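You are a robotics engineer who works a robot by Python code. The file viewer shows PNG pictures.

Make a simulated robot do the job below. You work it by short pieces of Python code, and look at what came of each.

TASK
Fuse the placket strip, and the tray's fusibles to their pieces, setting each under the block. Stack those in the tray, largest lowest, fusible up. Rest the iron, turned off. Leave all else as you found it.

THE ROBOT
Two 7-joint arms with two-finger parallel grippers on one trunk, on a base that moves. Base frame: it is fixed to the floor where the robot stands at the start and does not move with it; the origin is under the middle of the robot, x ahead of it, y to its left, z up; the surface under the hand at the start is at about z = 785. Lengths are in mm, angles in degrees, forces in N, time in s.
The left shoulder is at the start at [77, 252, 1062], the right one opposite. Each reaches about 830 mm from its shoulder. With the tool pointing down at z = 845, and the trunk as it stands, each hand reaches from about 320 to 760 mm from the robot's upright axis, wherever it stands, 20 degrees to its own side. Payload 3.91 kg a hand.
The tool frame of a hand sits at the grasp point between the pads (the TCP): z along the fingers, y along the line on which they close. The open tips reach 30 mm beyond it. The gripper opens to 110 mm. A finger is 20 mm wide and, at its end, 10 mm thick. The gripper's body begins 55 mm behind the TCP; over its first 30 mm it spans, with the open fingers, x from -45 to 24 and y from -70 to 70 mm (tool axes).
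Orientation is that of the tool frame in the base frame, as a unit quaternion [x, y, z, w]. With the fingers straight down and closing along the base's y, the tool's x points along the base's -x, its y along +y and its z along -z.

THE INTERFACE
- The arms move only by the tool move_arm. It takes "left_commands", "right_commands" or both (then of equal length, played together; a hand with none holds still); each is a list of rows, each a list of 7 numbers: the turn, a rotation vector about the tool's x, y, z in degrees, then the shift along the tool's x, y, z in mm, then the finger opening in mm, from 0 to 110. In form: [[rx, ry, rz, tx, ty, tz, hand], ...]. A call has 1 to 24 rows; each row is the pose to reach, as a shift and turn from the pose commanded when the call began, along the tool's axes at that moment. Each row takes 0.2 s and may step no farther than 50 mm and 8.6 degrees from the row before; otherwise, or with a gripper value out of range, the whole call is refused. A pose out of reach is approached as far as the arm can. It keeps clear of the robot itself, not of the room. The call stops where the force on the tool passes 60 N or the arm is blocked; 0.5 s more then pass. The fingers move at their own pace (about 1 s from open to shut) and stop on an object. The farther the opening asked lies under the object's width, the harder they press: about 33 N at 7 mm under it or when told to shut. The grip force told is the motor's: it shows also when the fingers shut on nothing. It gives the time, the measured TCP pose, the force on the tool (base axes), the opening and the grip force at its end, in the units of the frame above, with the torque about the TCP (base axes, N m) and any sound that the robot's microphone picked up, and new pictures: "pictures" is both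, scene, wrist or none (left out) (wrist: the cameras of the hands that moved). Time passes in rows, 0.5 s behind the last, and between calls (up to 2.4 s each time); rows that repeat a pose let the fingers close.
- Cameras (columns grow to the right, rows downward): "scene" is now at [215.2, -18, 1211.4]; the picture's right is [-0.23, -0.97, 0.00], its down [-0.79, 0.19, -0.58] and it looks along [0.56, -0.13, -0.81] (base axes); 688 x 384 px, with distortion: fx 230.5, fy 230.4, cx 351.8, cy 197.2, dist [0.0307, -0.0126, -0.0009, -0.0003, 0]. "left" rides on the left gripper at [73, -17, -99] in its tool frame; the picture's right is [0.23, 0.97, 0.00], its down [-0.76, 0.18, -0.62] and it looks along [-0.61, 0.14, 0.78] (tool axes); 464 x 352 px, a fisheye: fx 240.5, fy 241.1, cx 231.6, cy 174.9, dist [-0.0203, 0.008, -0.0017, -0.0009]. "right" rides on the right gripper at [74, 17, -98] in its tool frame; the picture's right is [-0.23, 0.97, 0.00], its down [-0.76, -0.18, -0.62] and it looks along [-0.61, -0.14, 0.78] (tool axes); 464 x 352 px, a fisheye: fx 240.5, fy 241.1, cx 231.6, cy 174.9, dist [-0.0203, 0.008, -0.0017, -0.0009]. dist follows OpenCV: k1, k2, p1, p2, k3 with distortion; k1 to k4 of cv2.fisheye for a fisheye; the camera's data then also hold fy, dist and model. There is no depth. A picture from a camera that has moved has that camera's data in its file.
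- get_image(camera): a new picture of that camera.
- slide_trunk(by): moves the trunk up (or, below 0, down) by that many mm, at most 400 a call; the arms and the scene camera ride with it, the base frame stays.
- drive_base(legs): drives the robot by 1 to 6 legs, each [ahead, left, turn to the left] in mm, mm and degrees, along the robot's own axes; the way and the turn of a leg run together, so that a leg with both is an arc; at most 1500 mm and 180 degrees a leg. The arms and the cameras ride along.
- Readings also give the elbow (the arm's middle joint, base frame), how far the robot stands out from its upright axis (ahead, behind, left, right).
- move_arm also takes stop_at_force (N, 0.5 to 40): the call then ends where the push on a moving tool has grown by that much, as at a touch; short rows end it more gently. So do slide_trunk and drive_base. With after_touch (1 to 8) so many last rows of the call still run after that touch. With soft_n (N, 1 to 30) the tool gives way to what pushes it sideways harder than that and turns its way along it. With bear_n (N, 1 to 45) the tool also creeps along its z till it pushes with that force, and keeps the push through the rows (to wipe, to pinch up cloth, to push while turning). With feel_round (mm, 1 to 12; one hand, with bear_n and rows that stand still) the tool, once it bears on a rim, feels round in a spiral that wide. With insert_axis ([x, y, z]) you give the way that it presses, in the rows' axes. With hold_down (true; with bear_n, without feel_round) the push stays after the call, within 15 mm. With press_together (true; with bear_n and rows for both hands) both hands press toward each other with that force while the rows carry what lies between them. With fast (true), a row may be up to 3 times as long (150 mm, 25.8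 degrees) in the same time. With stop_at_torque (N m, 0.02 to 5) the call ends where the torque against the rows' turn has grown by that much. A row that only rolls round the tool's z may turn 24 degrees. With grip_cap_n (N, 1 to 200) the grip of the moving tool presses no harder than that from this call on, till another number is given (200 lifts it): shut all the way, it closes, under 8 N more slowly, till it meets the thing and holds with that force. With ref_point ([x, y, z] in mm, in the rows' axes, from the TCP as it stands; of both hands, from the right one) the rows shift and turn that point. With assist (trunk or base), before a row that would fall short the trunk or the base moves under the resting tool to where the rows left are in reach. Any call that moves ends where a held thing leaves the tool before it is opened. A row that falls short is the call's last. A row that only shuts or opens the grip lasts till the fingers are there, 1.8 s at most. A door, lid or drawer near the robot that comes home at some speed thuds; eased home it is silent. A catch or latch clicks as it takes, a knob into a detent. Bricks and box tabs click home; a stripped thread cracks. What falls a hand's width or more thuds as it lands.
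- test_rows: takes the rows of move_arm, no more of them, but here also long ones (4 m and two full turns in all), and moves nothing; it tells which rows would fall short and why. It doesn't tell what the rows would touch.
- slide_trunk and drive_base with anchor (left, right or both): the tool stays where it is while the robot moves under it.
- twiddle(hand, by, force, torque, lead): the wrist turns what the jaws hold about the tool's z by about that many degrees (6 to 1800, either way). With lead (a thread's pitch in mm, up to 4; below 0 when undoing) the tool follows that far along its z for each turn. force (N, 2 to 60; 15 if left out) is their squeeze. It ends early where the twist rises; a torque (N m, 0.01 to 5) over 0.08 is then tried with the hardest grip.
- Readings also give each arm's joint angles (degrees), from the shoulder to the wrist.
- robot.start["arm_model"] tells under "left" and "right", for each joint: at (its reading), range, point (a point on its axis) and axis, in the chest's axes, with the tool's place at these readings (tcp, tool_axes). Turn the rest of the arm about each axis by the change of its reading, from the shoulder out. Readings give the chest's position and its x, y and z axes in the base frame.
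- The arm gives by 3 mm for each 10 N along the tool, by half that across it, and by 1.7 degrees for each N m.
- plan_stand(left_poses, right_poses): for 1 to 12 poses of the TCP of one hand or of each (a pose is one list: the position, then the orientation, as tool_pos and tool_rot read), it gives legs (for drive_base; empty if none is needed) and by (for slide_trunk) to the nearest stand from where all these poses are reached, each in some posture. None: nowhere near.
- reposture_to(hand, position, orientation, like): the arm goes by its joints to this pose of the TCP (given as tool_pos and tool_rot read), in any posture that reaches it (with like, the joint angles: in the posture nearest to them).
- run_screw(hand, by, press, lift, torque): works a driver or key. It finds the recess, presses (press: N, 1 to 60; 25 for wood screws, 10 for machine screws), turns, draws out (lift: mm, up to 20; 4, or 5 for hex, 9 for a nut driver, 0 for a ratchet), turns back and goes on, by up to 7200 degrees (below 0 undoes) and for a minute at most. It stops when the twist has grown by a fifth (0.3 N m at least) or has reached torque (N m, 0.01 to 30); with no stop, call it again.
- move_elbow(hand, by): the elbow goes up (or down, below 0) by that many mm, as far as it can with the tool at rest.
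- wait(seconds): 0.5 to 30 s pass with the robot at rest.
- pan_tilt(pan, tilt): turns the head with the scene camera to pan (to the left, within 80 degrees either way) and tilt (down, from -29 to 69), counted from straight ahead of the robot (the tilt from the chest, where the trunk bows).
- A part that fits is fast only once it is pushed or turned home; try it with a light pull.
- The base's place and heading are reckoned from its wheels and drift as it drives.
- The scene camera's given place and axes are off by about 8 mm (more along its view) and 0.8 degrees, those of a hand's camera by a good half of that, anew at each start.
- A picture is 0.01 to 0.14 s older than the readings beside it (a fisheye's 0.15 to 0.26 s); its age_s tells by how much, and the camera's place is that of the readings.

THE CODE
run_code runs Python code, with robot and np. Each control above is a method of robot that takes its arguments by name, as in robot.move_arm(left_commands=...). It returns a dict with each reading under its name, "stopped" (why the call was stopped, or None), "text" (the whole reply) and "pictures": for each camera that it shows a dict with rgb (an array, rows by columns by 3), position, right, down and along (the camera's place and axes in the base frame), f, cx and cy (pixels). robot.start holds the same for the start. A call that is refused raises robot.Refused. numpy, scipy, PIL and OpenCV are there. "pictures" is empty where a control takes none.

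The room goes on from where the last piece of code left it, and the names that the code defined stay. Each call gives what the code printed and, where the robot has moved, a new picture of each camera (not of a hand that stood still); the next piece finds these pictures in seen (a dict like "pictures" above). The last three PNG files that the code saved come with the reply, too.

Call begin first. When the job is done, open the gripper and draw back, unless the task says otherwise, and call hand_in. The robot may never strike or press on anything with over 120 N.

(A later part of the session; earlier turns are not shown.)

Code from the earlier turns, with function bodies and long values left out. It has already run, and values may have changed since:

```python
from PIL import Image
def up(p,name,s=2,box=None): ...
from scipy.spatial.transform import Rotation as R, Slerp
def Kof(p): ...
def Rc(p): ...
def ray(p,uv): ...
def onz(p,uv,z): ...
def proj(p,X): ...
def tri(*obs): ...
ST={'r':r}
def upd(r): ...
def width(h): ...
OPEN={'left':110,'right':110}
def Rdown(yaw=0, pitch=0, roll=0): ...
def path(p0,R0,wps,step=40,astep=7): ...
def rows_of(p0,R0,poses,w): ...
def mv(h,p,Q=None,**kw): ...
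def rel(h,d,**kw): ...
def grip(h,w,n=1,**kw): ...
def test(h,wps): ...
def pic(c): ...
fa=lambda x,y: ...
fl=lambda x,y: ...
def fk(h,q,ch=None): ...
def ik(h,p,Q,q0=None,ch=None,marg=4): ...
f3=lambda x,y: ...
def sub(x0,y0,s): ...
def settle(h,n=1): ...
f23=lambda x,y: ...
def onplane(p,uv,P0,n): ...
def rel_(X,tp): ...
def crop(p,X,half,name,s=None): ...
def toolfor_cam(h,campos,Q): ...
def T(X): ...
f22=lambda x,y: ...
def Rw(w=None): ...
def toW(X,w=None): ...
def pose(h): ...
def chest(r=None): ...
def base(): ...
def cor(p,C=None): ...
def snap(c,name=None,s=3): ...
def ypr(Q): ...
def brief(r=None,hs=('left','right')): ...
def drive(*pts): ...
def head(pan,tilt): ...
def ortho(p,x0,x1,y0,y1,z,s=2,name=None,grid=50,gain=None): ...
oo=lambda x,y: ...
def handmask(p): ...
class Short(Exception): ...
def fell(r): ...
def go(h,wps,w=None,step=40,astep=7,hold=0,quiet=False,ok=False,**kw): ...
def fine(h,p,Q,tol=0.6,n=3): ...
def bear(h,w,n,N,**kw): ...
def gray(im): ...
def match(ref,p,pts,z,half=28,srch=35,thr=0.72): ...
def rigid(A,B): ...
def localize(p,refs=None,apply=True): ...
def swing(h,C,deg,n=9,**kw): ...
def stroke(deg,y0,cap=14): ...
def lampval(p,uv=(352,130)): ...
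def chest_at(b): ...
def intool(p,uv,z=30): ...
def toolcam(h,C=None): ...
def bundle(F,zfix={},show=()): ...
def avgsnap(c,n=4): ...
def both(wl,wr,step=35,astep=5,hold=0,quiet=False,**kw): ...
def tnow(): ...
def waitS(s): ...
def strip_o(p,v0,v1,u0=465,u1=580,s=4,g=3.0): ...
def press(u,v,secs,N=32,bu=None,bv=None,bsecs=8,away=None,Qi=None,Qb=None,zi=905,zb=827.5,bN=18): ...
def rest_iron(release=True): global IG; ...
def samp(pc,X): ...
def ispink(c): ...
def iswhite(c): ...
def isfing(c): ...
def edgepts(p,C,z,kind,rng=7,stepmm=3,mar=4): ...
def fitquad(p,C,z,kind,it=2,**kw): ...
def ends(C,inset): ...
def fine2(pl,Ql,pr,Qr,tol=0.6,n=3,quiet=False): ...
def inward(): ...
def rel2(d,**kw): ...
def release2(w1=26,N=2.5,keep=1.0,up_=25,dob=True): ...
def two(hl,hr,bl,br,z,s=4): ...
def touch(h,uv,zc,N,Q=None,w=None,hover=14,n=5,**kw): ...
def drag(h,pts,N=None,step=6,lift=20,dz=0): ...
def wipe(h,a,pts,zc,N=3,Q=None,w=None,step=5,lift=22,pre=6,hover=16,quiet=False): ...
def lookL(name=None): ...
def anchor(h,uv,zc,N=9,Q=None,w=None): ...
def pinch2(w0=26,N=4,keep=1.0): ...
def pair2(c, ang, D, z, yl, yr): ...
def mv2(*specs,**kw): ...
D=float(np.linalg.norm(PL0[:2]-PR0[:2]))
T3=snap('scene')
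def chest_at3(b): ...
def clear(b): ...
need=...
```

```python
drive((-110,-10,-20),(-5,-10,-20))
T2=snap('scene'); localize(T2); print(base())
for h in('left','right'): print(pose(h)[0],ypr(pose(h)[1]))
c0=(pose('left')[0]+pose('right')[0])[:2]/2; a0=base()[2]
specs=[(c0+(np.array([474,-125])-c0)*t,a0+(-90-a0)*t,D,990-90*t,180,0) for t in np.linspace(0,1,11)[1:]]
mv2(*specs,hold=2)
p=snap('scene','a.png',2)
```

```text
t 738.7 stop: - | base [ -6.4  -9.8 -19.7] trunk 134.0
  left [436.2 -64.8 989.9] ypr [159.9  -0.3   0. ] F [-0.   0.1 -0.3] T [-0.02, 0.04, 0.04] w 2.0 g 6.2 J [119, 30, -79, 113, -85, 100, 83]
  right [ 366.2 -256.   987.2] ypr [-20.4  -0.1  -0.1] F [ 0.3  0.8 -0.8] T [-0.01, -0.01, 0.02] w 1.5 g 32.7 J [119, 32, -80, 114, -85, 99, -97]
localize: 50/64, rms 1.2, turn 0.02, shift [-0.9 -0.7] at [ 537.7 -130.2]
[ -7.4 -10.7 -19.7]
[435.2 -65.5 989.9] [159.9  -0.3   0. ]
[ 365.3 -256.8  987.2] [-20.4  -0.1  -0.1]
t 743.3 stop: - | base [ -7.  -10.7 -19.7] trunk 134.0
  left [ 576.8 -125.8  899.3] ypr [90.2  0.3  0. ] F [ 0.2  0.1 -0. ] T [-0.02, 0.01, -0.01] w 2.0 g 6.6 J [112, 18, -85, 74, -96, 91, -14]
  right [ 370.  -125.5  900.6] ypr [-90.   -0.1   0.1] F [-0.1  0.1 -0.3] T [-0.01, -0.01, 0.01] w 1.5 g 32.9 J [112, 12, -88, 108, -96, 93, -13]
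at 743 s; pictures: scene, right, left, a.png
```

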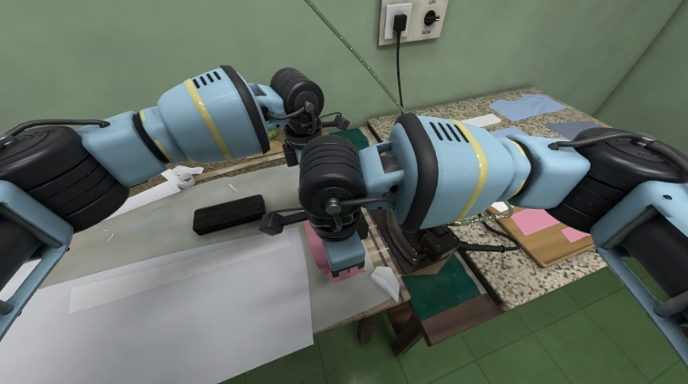

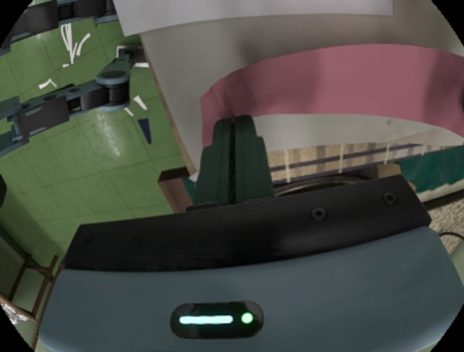

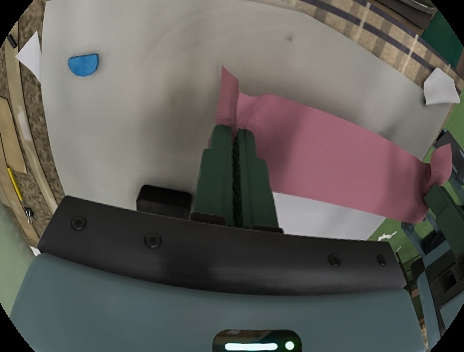

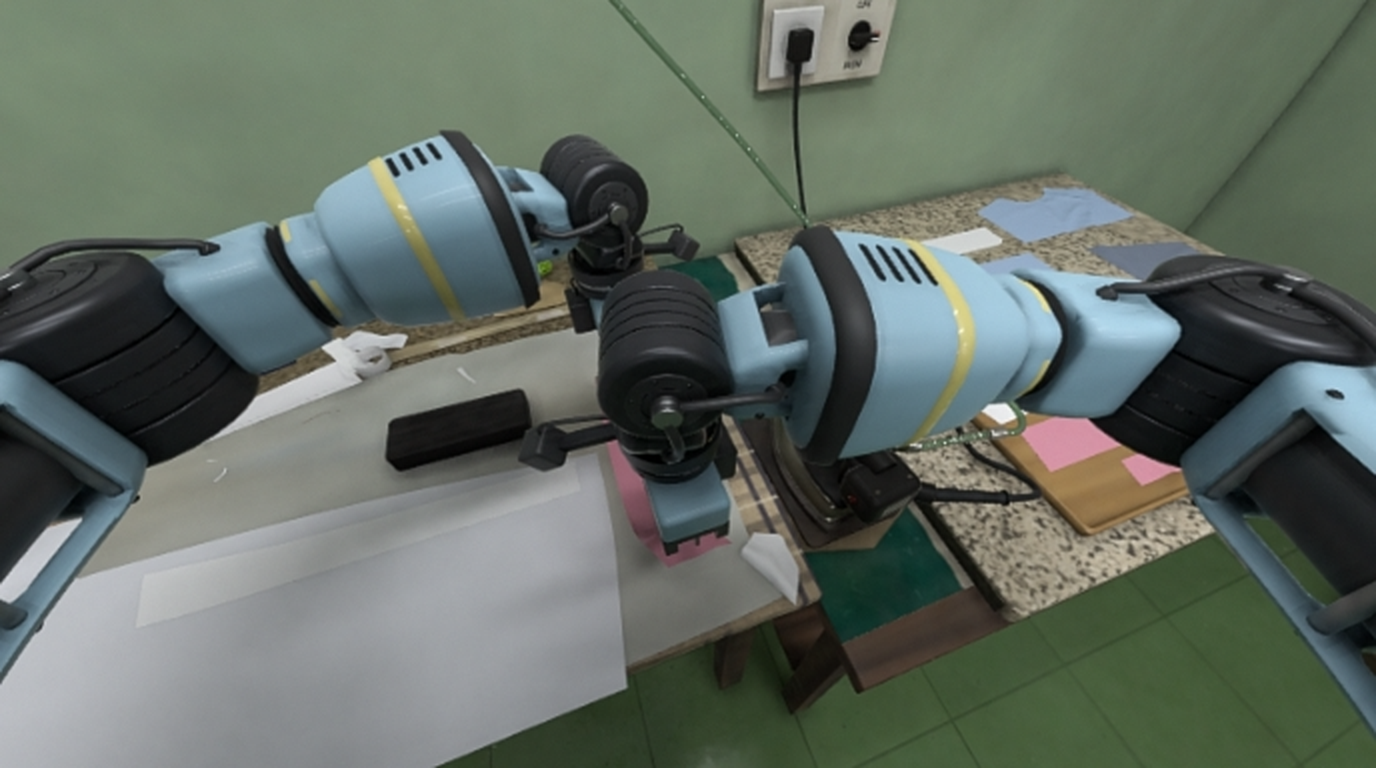

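```python
def release2(w1=27,N=3.5,keep=1.0,up_=25,pre=6):
    sl,sr=inward()
    ws=[0]*pre+list(np.linspace(0,w1,7)[1:])+[w1]
    sh=[-keep*(max(w,1.5)-1.5)/2 for w in ws]
    r=upd(robot.move_arm(left_commands=[[0,0,0,0,0,0,0]]*pre,right_commands=[[0,0,0,0,0,0,0]]*pre,bear_n=N)); brief(r)
    OPEN['left']=OPEN['right']=w1
    r=upd(robot.move_arm(left_commands=[[0,0,0,0,float(sl*s),0,float(w)] for w,s in zip(ws,sh)][pre:],right_commands=[[0,0,0,0,float(sr*s),0,float(w)] for w,s in zip(ws,sh)][pre:])); brief(r)
    if up_: rel2([0,0,up_],step=8,hold=1,quiet=True)
mv2(((474,-126),-90,D+4,850,180,0),((474,-126),-90,D+4,820,180,0),step=12,hold=1,quiet=True)
release2(up_=60)
def padlook(name='a.png',u0=290,u1=670,s=3):
    HL=snap('left'); HR=snap('right')
    Image.fromarray(np.hstack([ortho(H,u0,u1,-210,-40,787,s,grid=20) for H in (HL,HR)])).save(name); return HL,HR
HL,HR=padlook()
```

```text
t 747.3 stop: - | base [ -7.  -10.7 -19.7] trunk 134.0
  left [ 576.7 -125.8  816.9] ypr [89.7 -0.3  0.1] F [-0.1  0.2  1.5] T [0.02, 0.03, -0.02] w 2.0 g 6.1 J [105, 17, -88, 70, -101, 84, -16]
  right [ 369.9 -126.   817.4] ypr [-90.   -0.2   0.1] F [-0.  -0.1  1.4] T [-0.02, 0.01, 0.02] w 1.4 g 33.4 J [104, 12, -95, 105, -106, 86, -15]
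t 748.9 stop: - | base [ -7.  -10.6 -19.7] trunk 134.0
  left [ 588.8 -127.3  815.4] ypr [89.6 -0.3  0.1] F [-2.9  0.5  5.8] T [0.01, -0.02, -0.02] w 26.9 g 0.2 J [106, 16, -88, 67, -101, 84, -19]
  right [ 356.9 -127.3  815. ] ypr [-89.9   0.4   0.3] F [1.5 0.6 2.1] T [0.04, -0.06, 0.01] w 27.3 g 1.5 J [104, 12, -95, 108, -106, 87, -13]
at 751 s; pictures: scene, right, left, a.png
```

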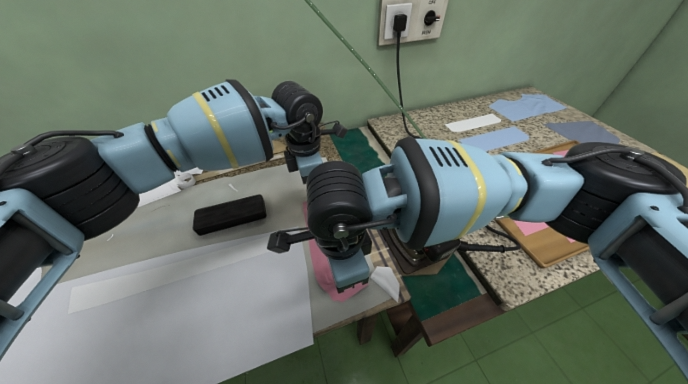

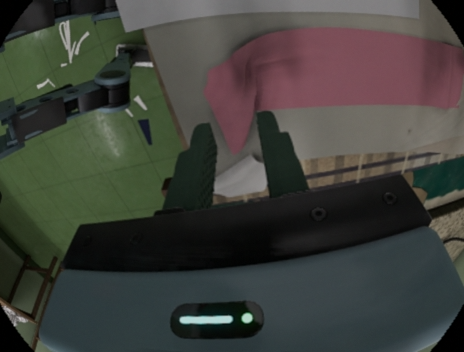

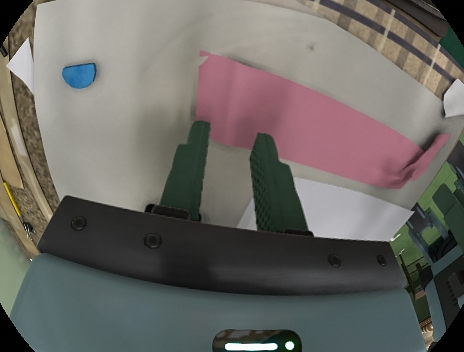

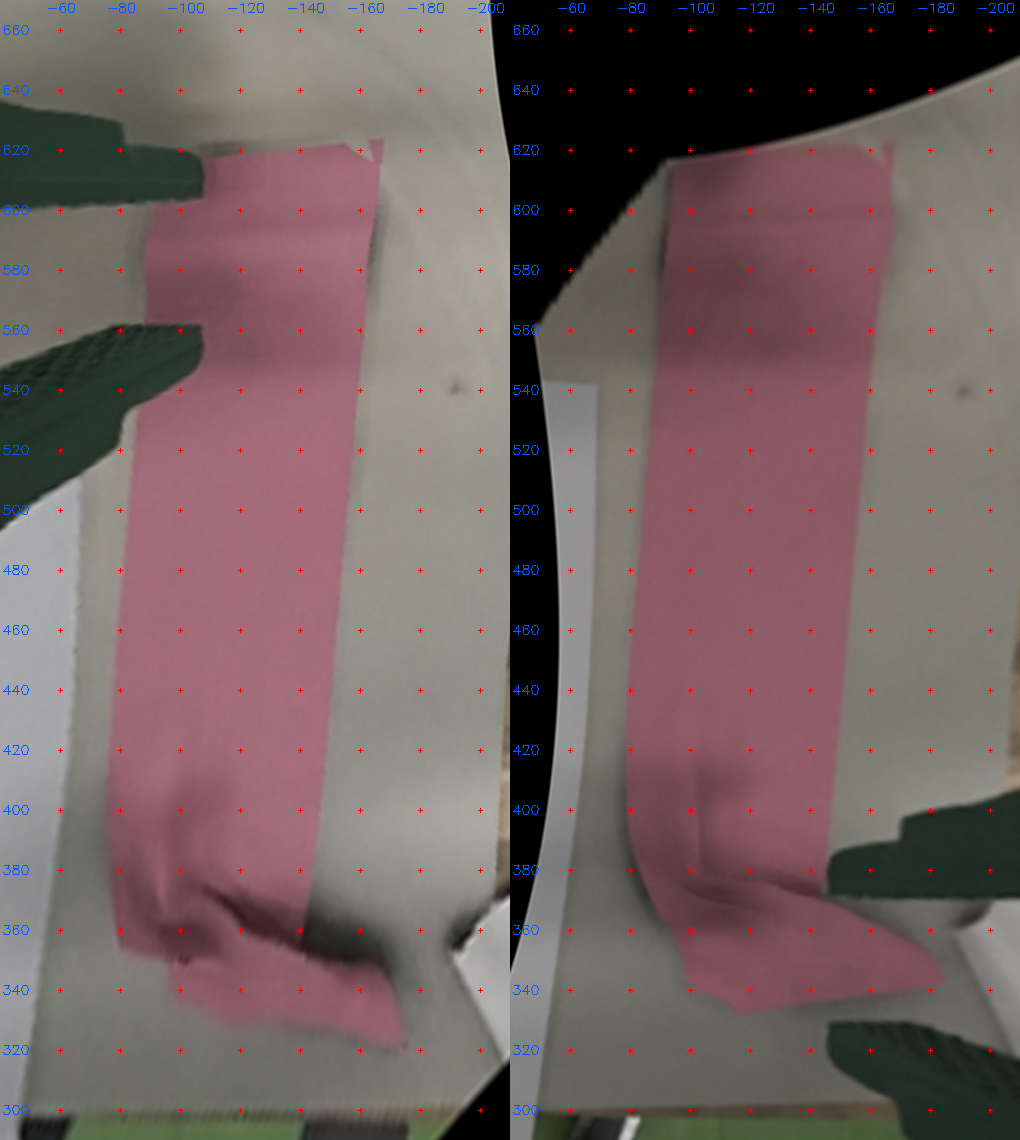

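```python
QL9=Rdown(90); QR9=Rdown(-90); ZP=816
OPEN['left']=OPEN['right']=0
wipe('left',(606,-130),[(624,-127)],ZP,3,QL9,lift=10)
anchor('left',(590,-124),ZP,9,QL9)
wipe('right',(364,-148),[(322,-153)],ZP,3,QR9,lift=50)
H1=snap('right')
ortho(H1,290,500,-210,-40,787,5,'a.png',grid=20)
```

```text
t 754.3 stop: - | base [ -7.  -10.7 -19.7] trunk 134.0
  left [ 622.4 -128.7  816.4] ypr [90.2 -0.3  0.1] F [-1.6  0.6  2. ] T [0.01, 0.05, 0.0] w 0.1 g 24.0 J [106, 12, -87, 56, -100, 83, -26]
t 757.3 stop: - | base [ -7.  -10.6 -19.7] trunk 134.0
  left [ 589.  -123.7  816.3] ypr [89.6 -0.1  0.1] F [-0.8  1.1  6.8] T [0.06, 0.0, -0.01] w 0.1 g 24.5 J [105, 16, -88, 67, -101, 84, -19]
t 762.3 stop: - | base [ -7.  -10.7 -19.7] trunk 134.0
  right [ 323.  -151.8  815.7] ypr [-90.1   0.1   0.1] F [ 1.9 -0.4  3.1] T [-0.02, -0.11, 0.01] w 0.0 g 25.1 J [103, 19, -96, 117, -108, 88, -10]
at 764 s; pictures: scene, right, left, a.png
```

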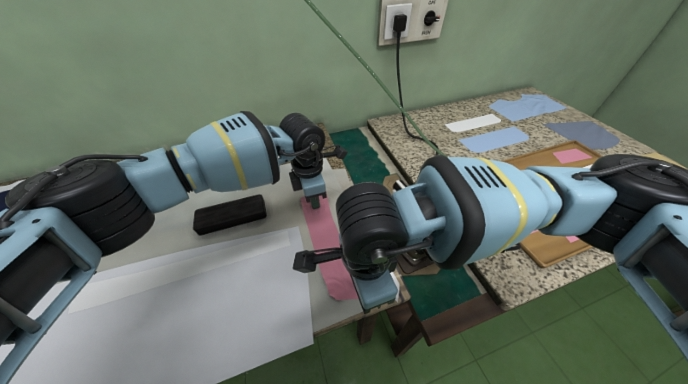

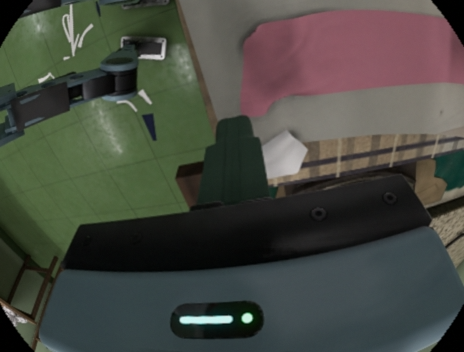

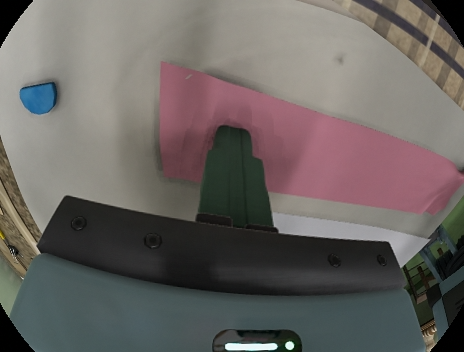

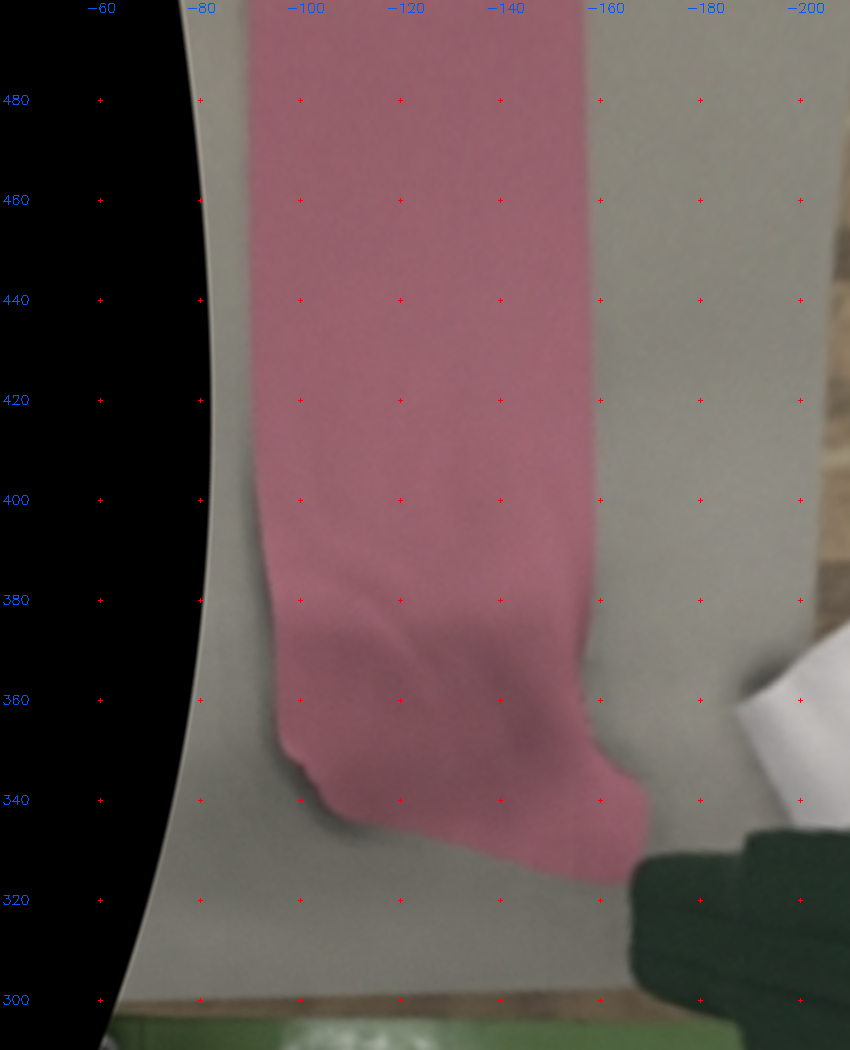

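```python
mv('right',[350,-160,850],QR9,hold=2,quiet=True); H1=avgsnap('right',2)
go('right',[([360,-150,870],Rdown(-45)),([385,-125,850],Rdown(0))],hold=2,quiet=True); H2=avgsnap('right',2)
Image.fromarray(np.hstack([ortho(H,300,450,-190,-70,787,5,grid=20,gain=(40,190)) for H in (H1,H2)])).save('a.png')
up(H2,'b.png',4,(100,0,380,200))
```

```text
at 768 s; pictures: scene, right, a.png, b.png
```

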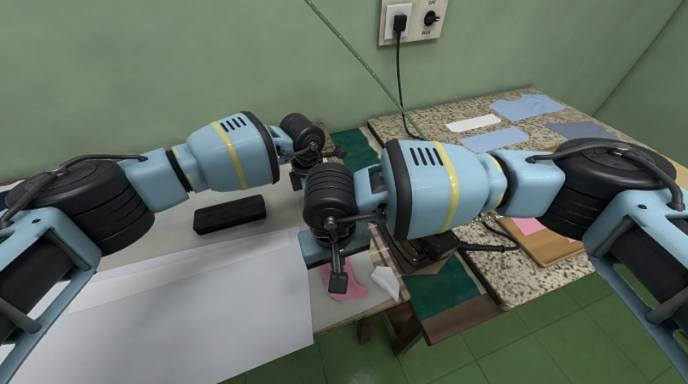

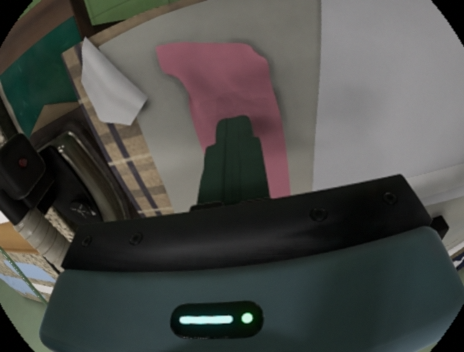

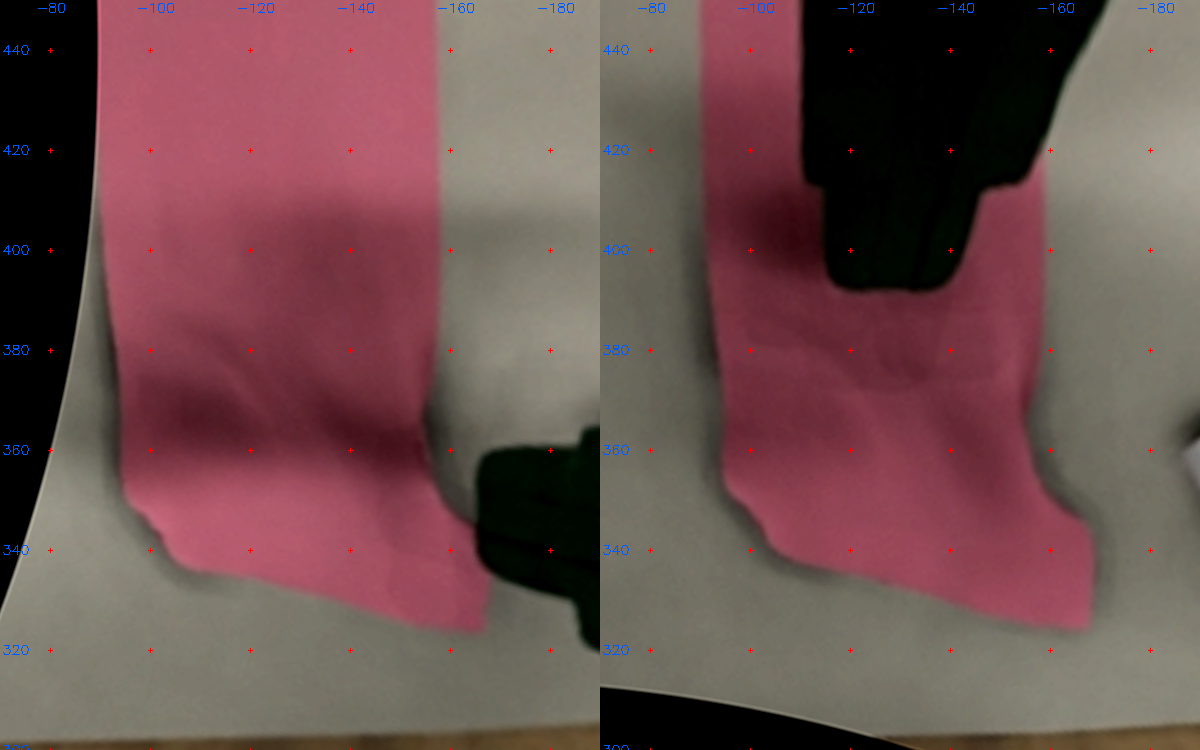

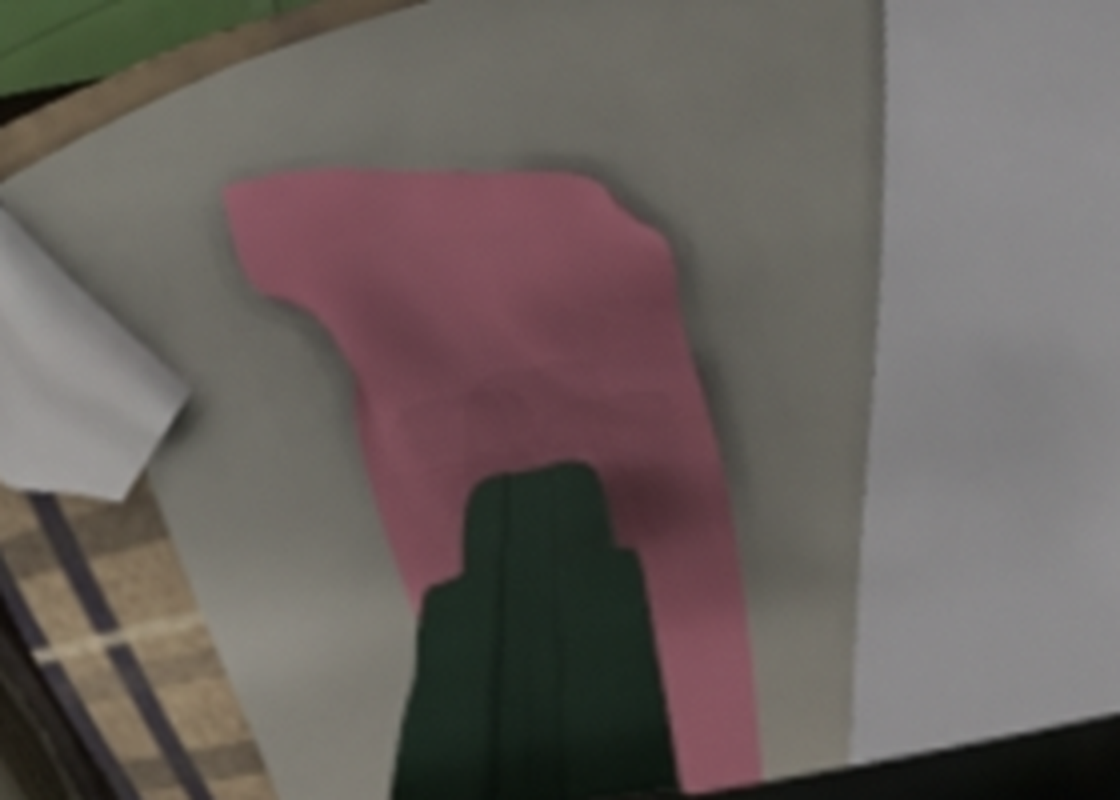

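```python
go('right',[([380,-130,860],Rdown(-45)),([380,-130,850],QR9)],quiet=True)
wipe('right',(385,-138),[(392,-162)],ZP,3,QR9,lift=30)
def lookR(u=350,v=-160,z=850):
    mv('right',[u,v,z],QR9,hold=2,quiet=True); return snap('right')
H1=lookR(350,-180)
wipe('right',(385,-135),[(384,-100)],ZP,3,QR9,lift=30)
H2=lookR()
Image.fromarray(np.hstack([ortho(H,300,450,-200,-60,787,4,grid=20,gain=(40,190)) for H in (H1,H2)])).save('a.png')
```

```text
t 774.8 stop: - | base [ -7.  -10.7 -19.7] trunk 134.0
  right [ 393.4 -160.   816.1] ypr [-90.1  -0.    0. ] F [-0.4  0.9  1.5] T [0.04, 0.01, -0.02] w 0.0 g 25.3 J [104, 16, -93, 102, -105, 87, -22]
t 782.4 stop: - | base [ -7.  -10.7 -19.7] trunk 134.0
  right [ 383.6 -100.   815.7] ypr [-90.1   0.3   0.4] F [-1.  -2.2  5.3] T [-0.03, 0.05, 0.0] w 0.0 g 25.7 J [103, 7, -93, 100, -106, 88, -16]
at 784 s; pictures: scene, right, a.png
```

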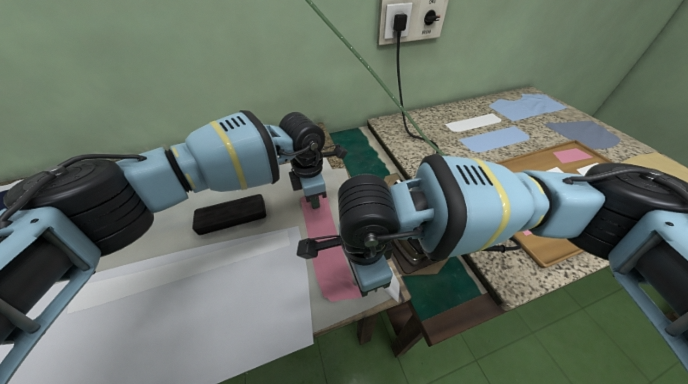

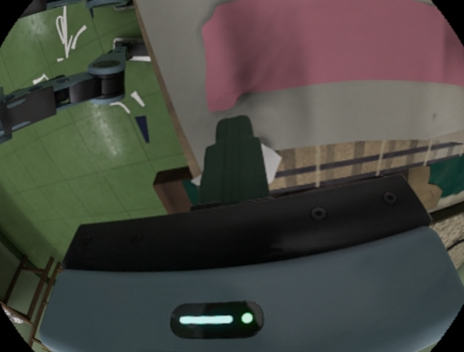

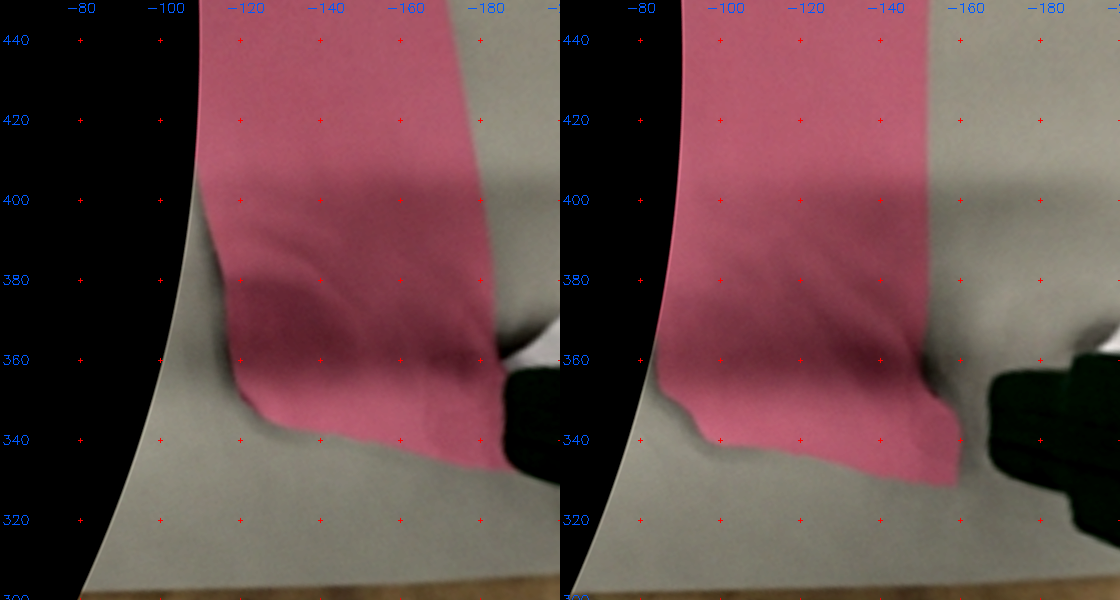

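```python
Qv=Rdown(-40,42)
cam=np.array([280,-45,862.]); tp=toolfor_cam('right',cam,Qv); print(tp)
test('right',[(tp+[0,0,30],Qv),(tp,Qv)])
go('right',[(tp+[0,0,40],Qv),(tp,Qv)],hold=2,stop_at_force=6,step=25,astep=5)
H=avgsnap('right',3); crop(H,[350,-110,788],110,'a.png')
```

```text
[ 361.4 -135.5  838.7]
every row is in reach
t 789.0 stop: - | base [ -7.  -10.7 -19.7] trunk 134.0
  right [ 360.6 -134.9  839.8] ypr [-40.3  41.8  -0. ] F [0.2 0.2 0.2] T [0.0, 0.0, -0.01] w 0.0 g 25.9 J [124, -6, -118, 117, -122, 98, -31]
at 789 s; pictures: scene, right, a.png
```

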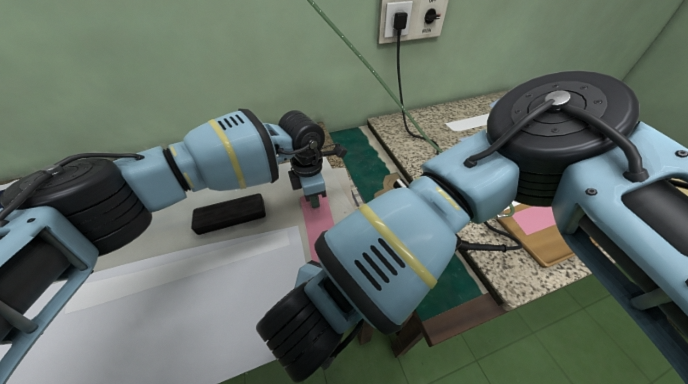

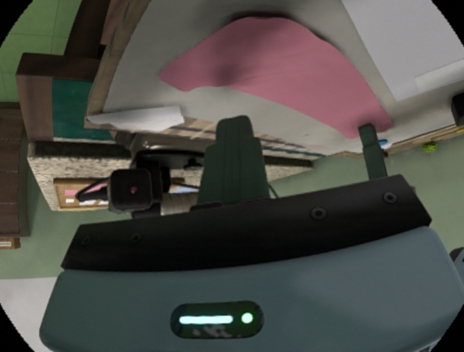

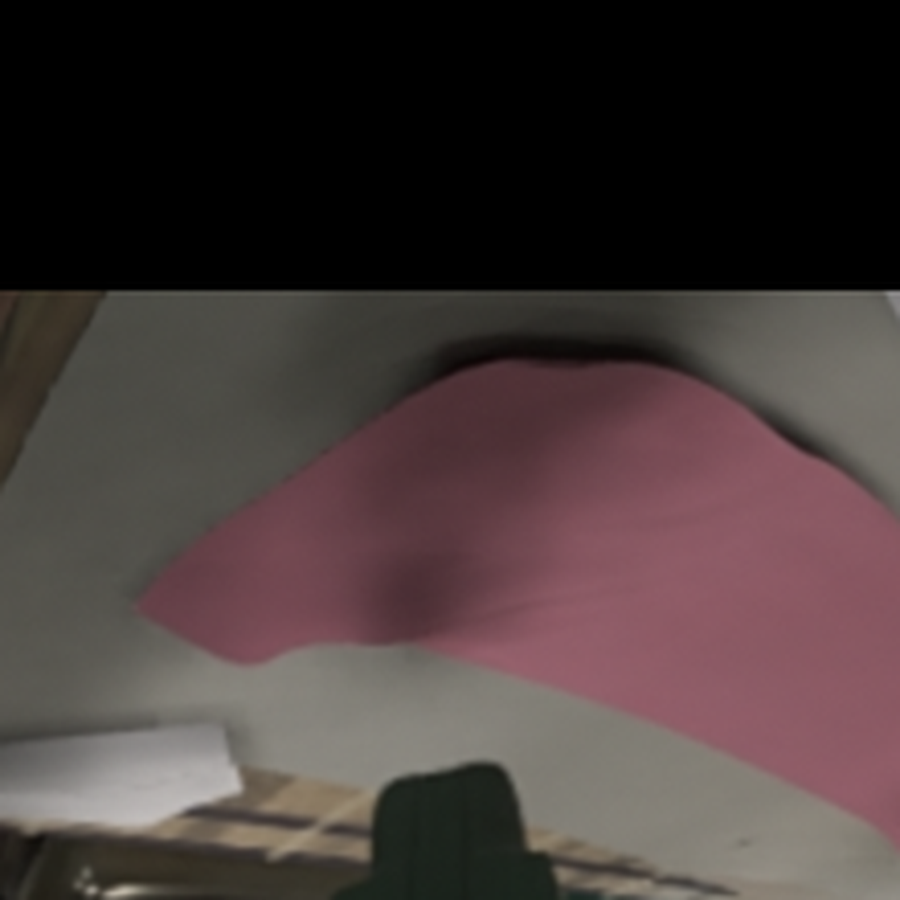

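```python
go('right',[([370,-130,880],Rdown(-55,20)),([380,-122,850],QR9)],quiet=True)
rel('left',[0,0,40],quiet=True)
wipe('right',(384,-120),[(316,-124)],ZP,3.5,QR9,lift=40,step=6)
H1=lookR(320,-150,860); H0=snap('left')
Image.fromarray(np.hstack([ortho(H1,250,620,-200,-60,787,3,grid=20),ortho(H0,250,620,-200,-60,787,3,grid=20)])).save('a.png')
```

```text
t 798.6 stop: - | base [ -7.  -10.7 -19.7] trunk 134.0
  right [ 316.4 -123.8  816. ] ypr [-90.1  -0.1   0.2] F [ 3.4 -0.2  5.6] T [-0.01, -0.03, -0.01] w 0.0 g 26.4 J [108, 13, -101, 117, -105, 83, -5]
at 801 s; pictures: scene, right, left, a.png
```

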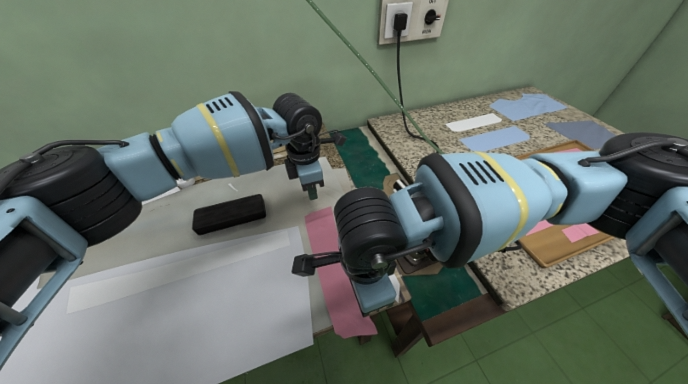

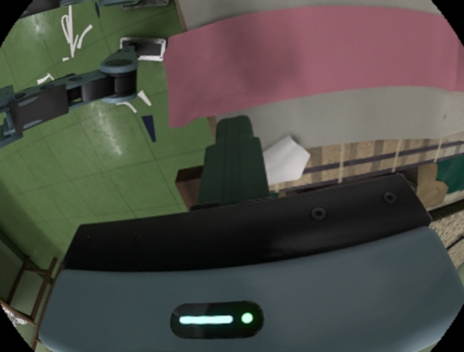

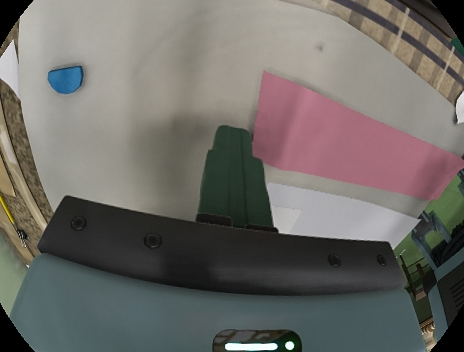

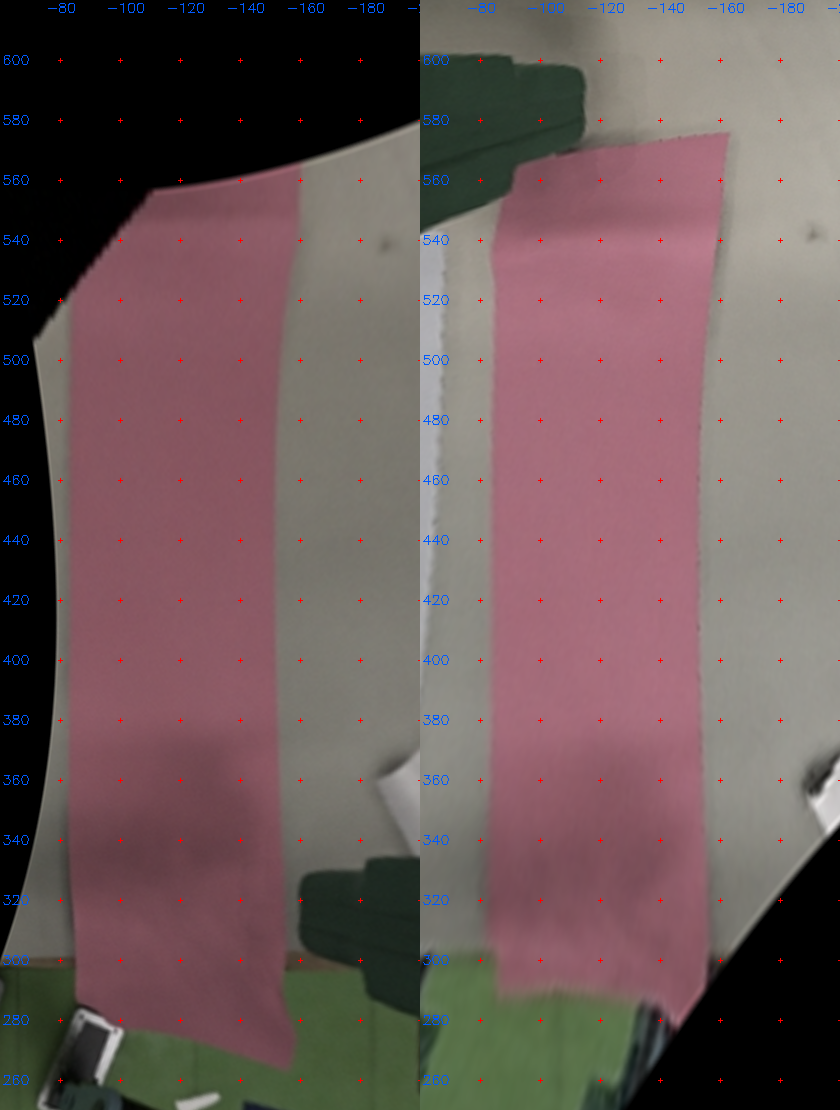

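```python
wipe('left',(555,-122),[(623,-124)],ZP,3.5,QL9,lift=45,step=6)
H1=lookR(350,-150,870); H0=snap('left')
Image.fromarray(np.hstack([ortho(H1,290,660,-200,-60,787,3,grid=20),ortho(H0,290,660,-200,-60,787,3,grid=20)])).save('a.png')
mv('left',[600,20,950],QL9,quiet=True)
go('right',[([420,-150,920],Rdown(-170)),([450,-130,920],Rdown(-260))],astep=8,quiet=True)
Qv=Rdown(-270,40); tp=toolfor_cam('right',[450,-240,865],Qv); print(tp)
go('right',[(tp+[0,0,50],Qv),(tp,Qv)],hold=2,stop_at_force=6,step=25,astep=5)
H=avgsnap('right',3); im=Image.fromarray(H['rgb'][:200]).rotate(180).resize((464*3,600),Image.LANCZOS); im.save('b.png')
```

```text
t 806.4 stop: - | base [ -7.  -10.7 -19.7] trunk 134.0
  left [ 623.  -122.5  815.7] ypr [90.1 -0.3 -0. ] F [-1.7  0.5  2.9] T [0.01, 0.02, -0.02] w 0.1 g 23.9 J [106, 13, -87, 58, -100, 83, -26]
[ 467.  -120.3  837.5]
t 819.3 stop: - | base [ -7.  -10.7 -19.7] trunk 134.0
  right [ 467.2 -119.3  838.2] ypr [90.  39.7 -0. ] F [-0.1  0.3 -0.2] T [0.01, 0.02, -0.04] w 0.0 g 25.7 J [92, 17, -76, 85, -86, 66, 128]
at 819 s; pictures: scene, right, left, a.png, b.png
```

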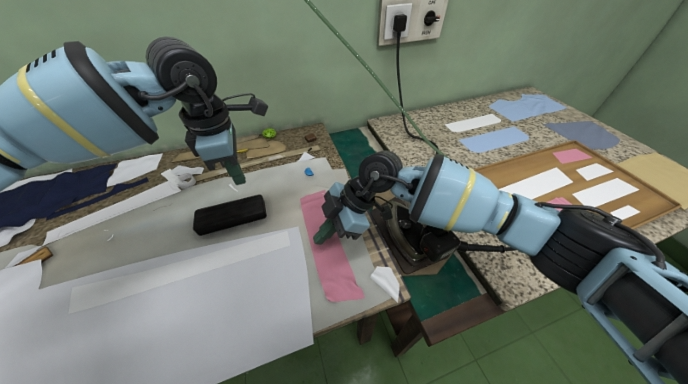

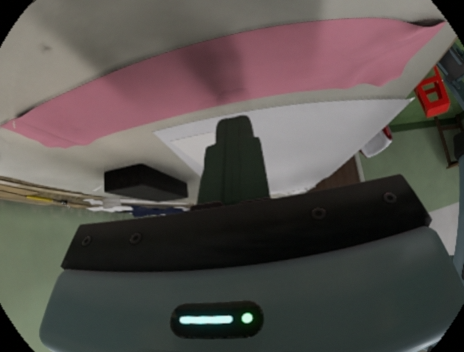

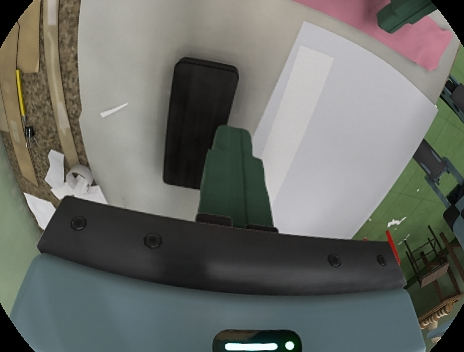

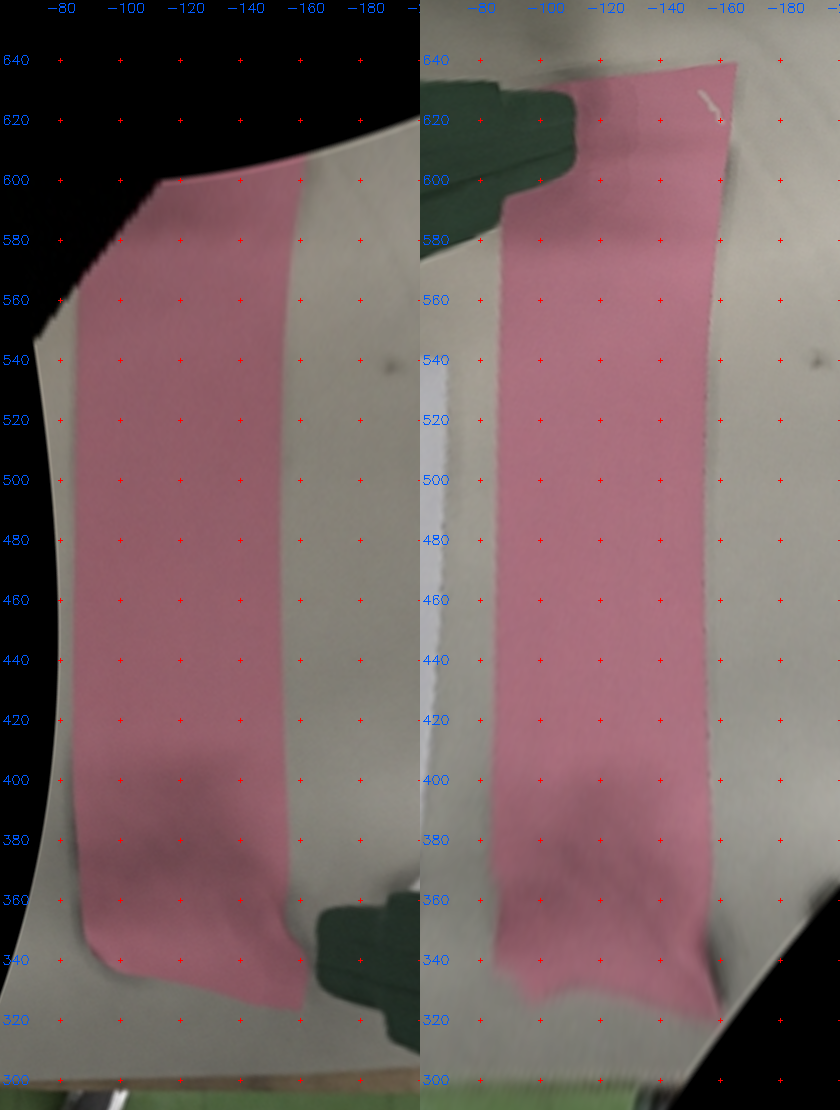

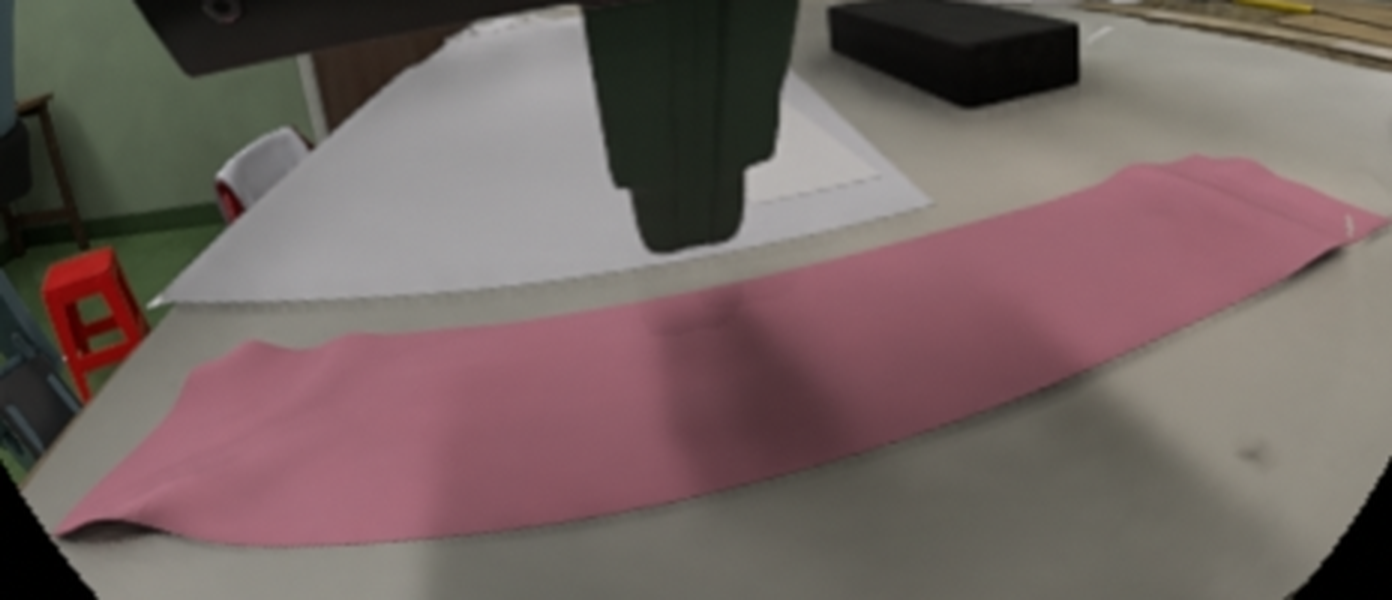

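```python
QR18=Rdown(-180)
go('right',[([467,-120,880],Rdown(-230,15)),([470,-119,850],QR18)],w=32,quiet=True)
def spread(h,uv,zc,w0,w1,N=3,Q=None,lift=22,d=(0,0),n=5):
    Q=Q or pose(h)[1]; OPEN[h]=w0
    go(h,[([uv[0],uv[1],zc+14],Q),([uv[0],uv[1],zc+3],Q)],step=30,hold=1,quiet=True)
    bear(h,w0,6,N)
    dt=Q.inv().apply([d[0],d[1],0]); OPEN[h]=w1
    r=upd(robot.move_arm(**{h+'_commands':[[0,0,0,float(dt[0]*t),float(dt[1]*t),0,float(w0+(w1-w0)*t)] for t in np.linspace(0,1,n+1)[1:]]})); brief(r,(h,))
    if lift: rel(h,[0,0,lift],step=12,quiet=True)
spread('right',(470,-119),ZP,32,58,4,QR18)
mv('right',[430,-120,880],QR18,hold=2,quiet=True); H=snap('right')
ortho(H,360,660,-200,-60,787,4,'a.png',grid=20)
```

```text
t 824.8 stop: - | base [ -7.  -10.7 -19.7] trunk 134.0
  right [ 469.9 -118.4  815.7] ypr [-180.    -0.1    0.1] F [ 0.2 -0.3  2.2] T [-0.0, 0.02, -0.01] w 31.9 g 0.2 J [106, 2, -94, 79, -102, 84, 58]
t 826.6 stop: - | base [ -7.  -10.7 -19.7] trunk 132.0
  right [ 469.8 -118.5  816. ] ypr [-180.    -0.     0.1] F [-0.1 -0.   0.4] T [0.01, 0.0, -0.03] w 57.9 g 0.1 J [106, 2, -94, 79, -102, 84, 58]
at 828 s; pictures: scene, right, a.png
```

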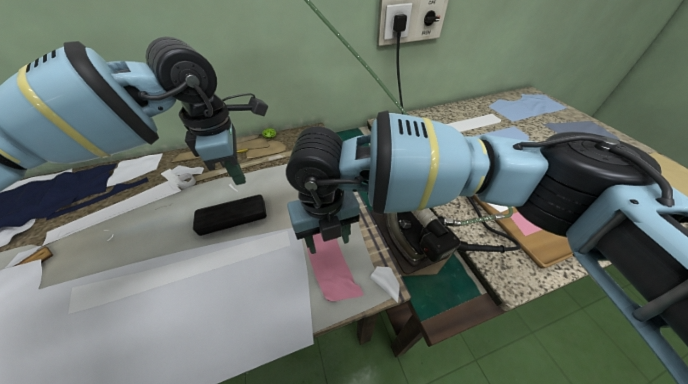

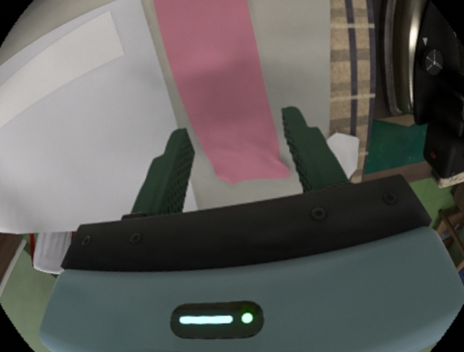

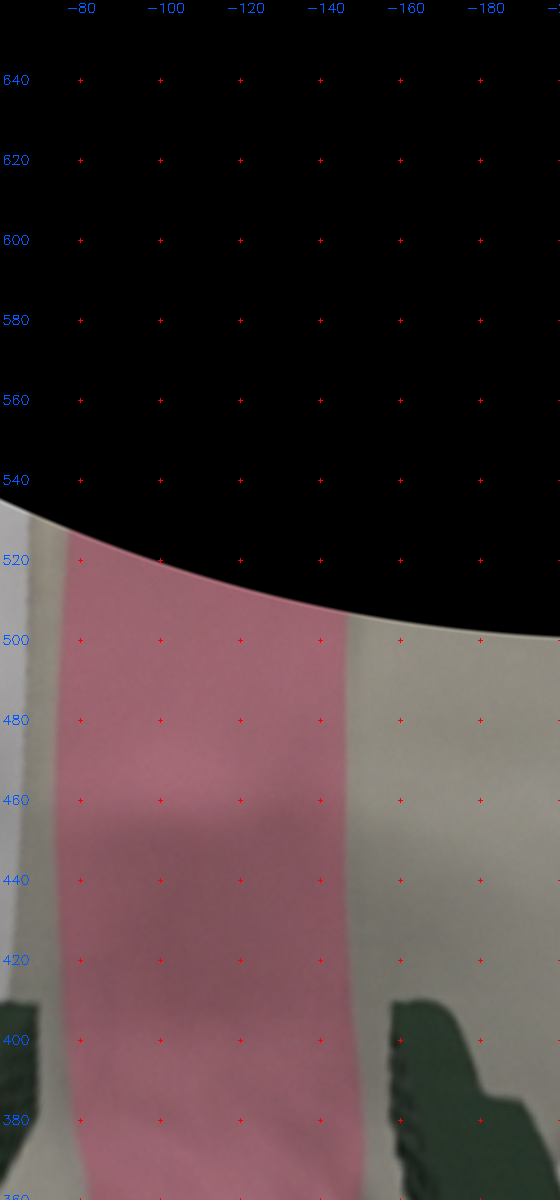

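```python
def overview(name='a.png',u=480,u0=300,u1=660,s=3,n=2):
    cy=ypr(pose('right')[1])[0]
    wp=[]
    if abs((cy+90+180)%360-180)>100: wp=[([u,-140,900],Rdown(-150))]
    go('right',wp+[([u,-145,925],QR9)],hold=2,quiet=True); H=avgsnap('right',n)
    if name: ortho(H,u0,u1,-200,-50,787.5,s,name,grid=20)
    return H
def edges_at(H,us,kind='p',z=787.5,v0=-195,v1=-60):
    pc=cor(H); vs=np.arange(v1,v0,-0.25); out=[]
    for u in us:
        c=np.mean([samp(pc,np.c_[np.full(len(vs),u+k),vs,np.full(len(vs),z)]) for k in(-2,-1,0,1,2)],0)
        f=(c[:,0]-c[:,1])/np.maximum(c[:,0],1); m=f>0.5*np.percentile(f,80); i=np.where(m&(f>0.1))[0]
        out.append((u,vs[i[0]],vs[i[-1]]) if len(i) else (u,np.nan,np.nan))
    return np.array(out)
OPEN['right']=0
H=overview(); E=edges_at(H,np.arange(350,630,20)); print(np.c_[E,E[:,1]-E[:,2],E[:,1:].mean(1)].round(1))
```

```text
[[ 350.   -85.2 -157.2   72.  -121.2]
 [ 370.   -82.2 -151.2   69.  -116.8]
 [ 390.   -78.8 -150.5   71.8 -114.6]
 [ 410.   -76.5 -148.5   72.  -112.5]
 [ 430.   -75.5 -147.2   71.8 -111.4]
 [ 450.   -74.5 -146.5   72.  -110.5]
 [ 470.   -74.5 -147.    72.5 -110.8]
 [ 490.   -75.2 -146.8   71.5 -111. ]
 [ 510.   -76.5 -147.    70.5 -111.8]
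 [ 530.   -77.8 -148.    70.2 -112.9]
 [ 550.   -79.5 -150.    70.5 -114.8]
 [ 570.   -81.5 -152.8   71.2 -117.1]
 [ 590.   -83.5 -157.    73.5 -120.2]
 [ 610.   -86.5 -161.2   74.8 -123.9]]
at 832 s; pictures: scene, right, a.png
```

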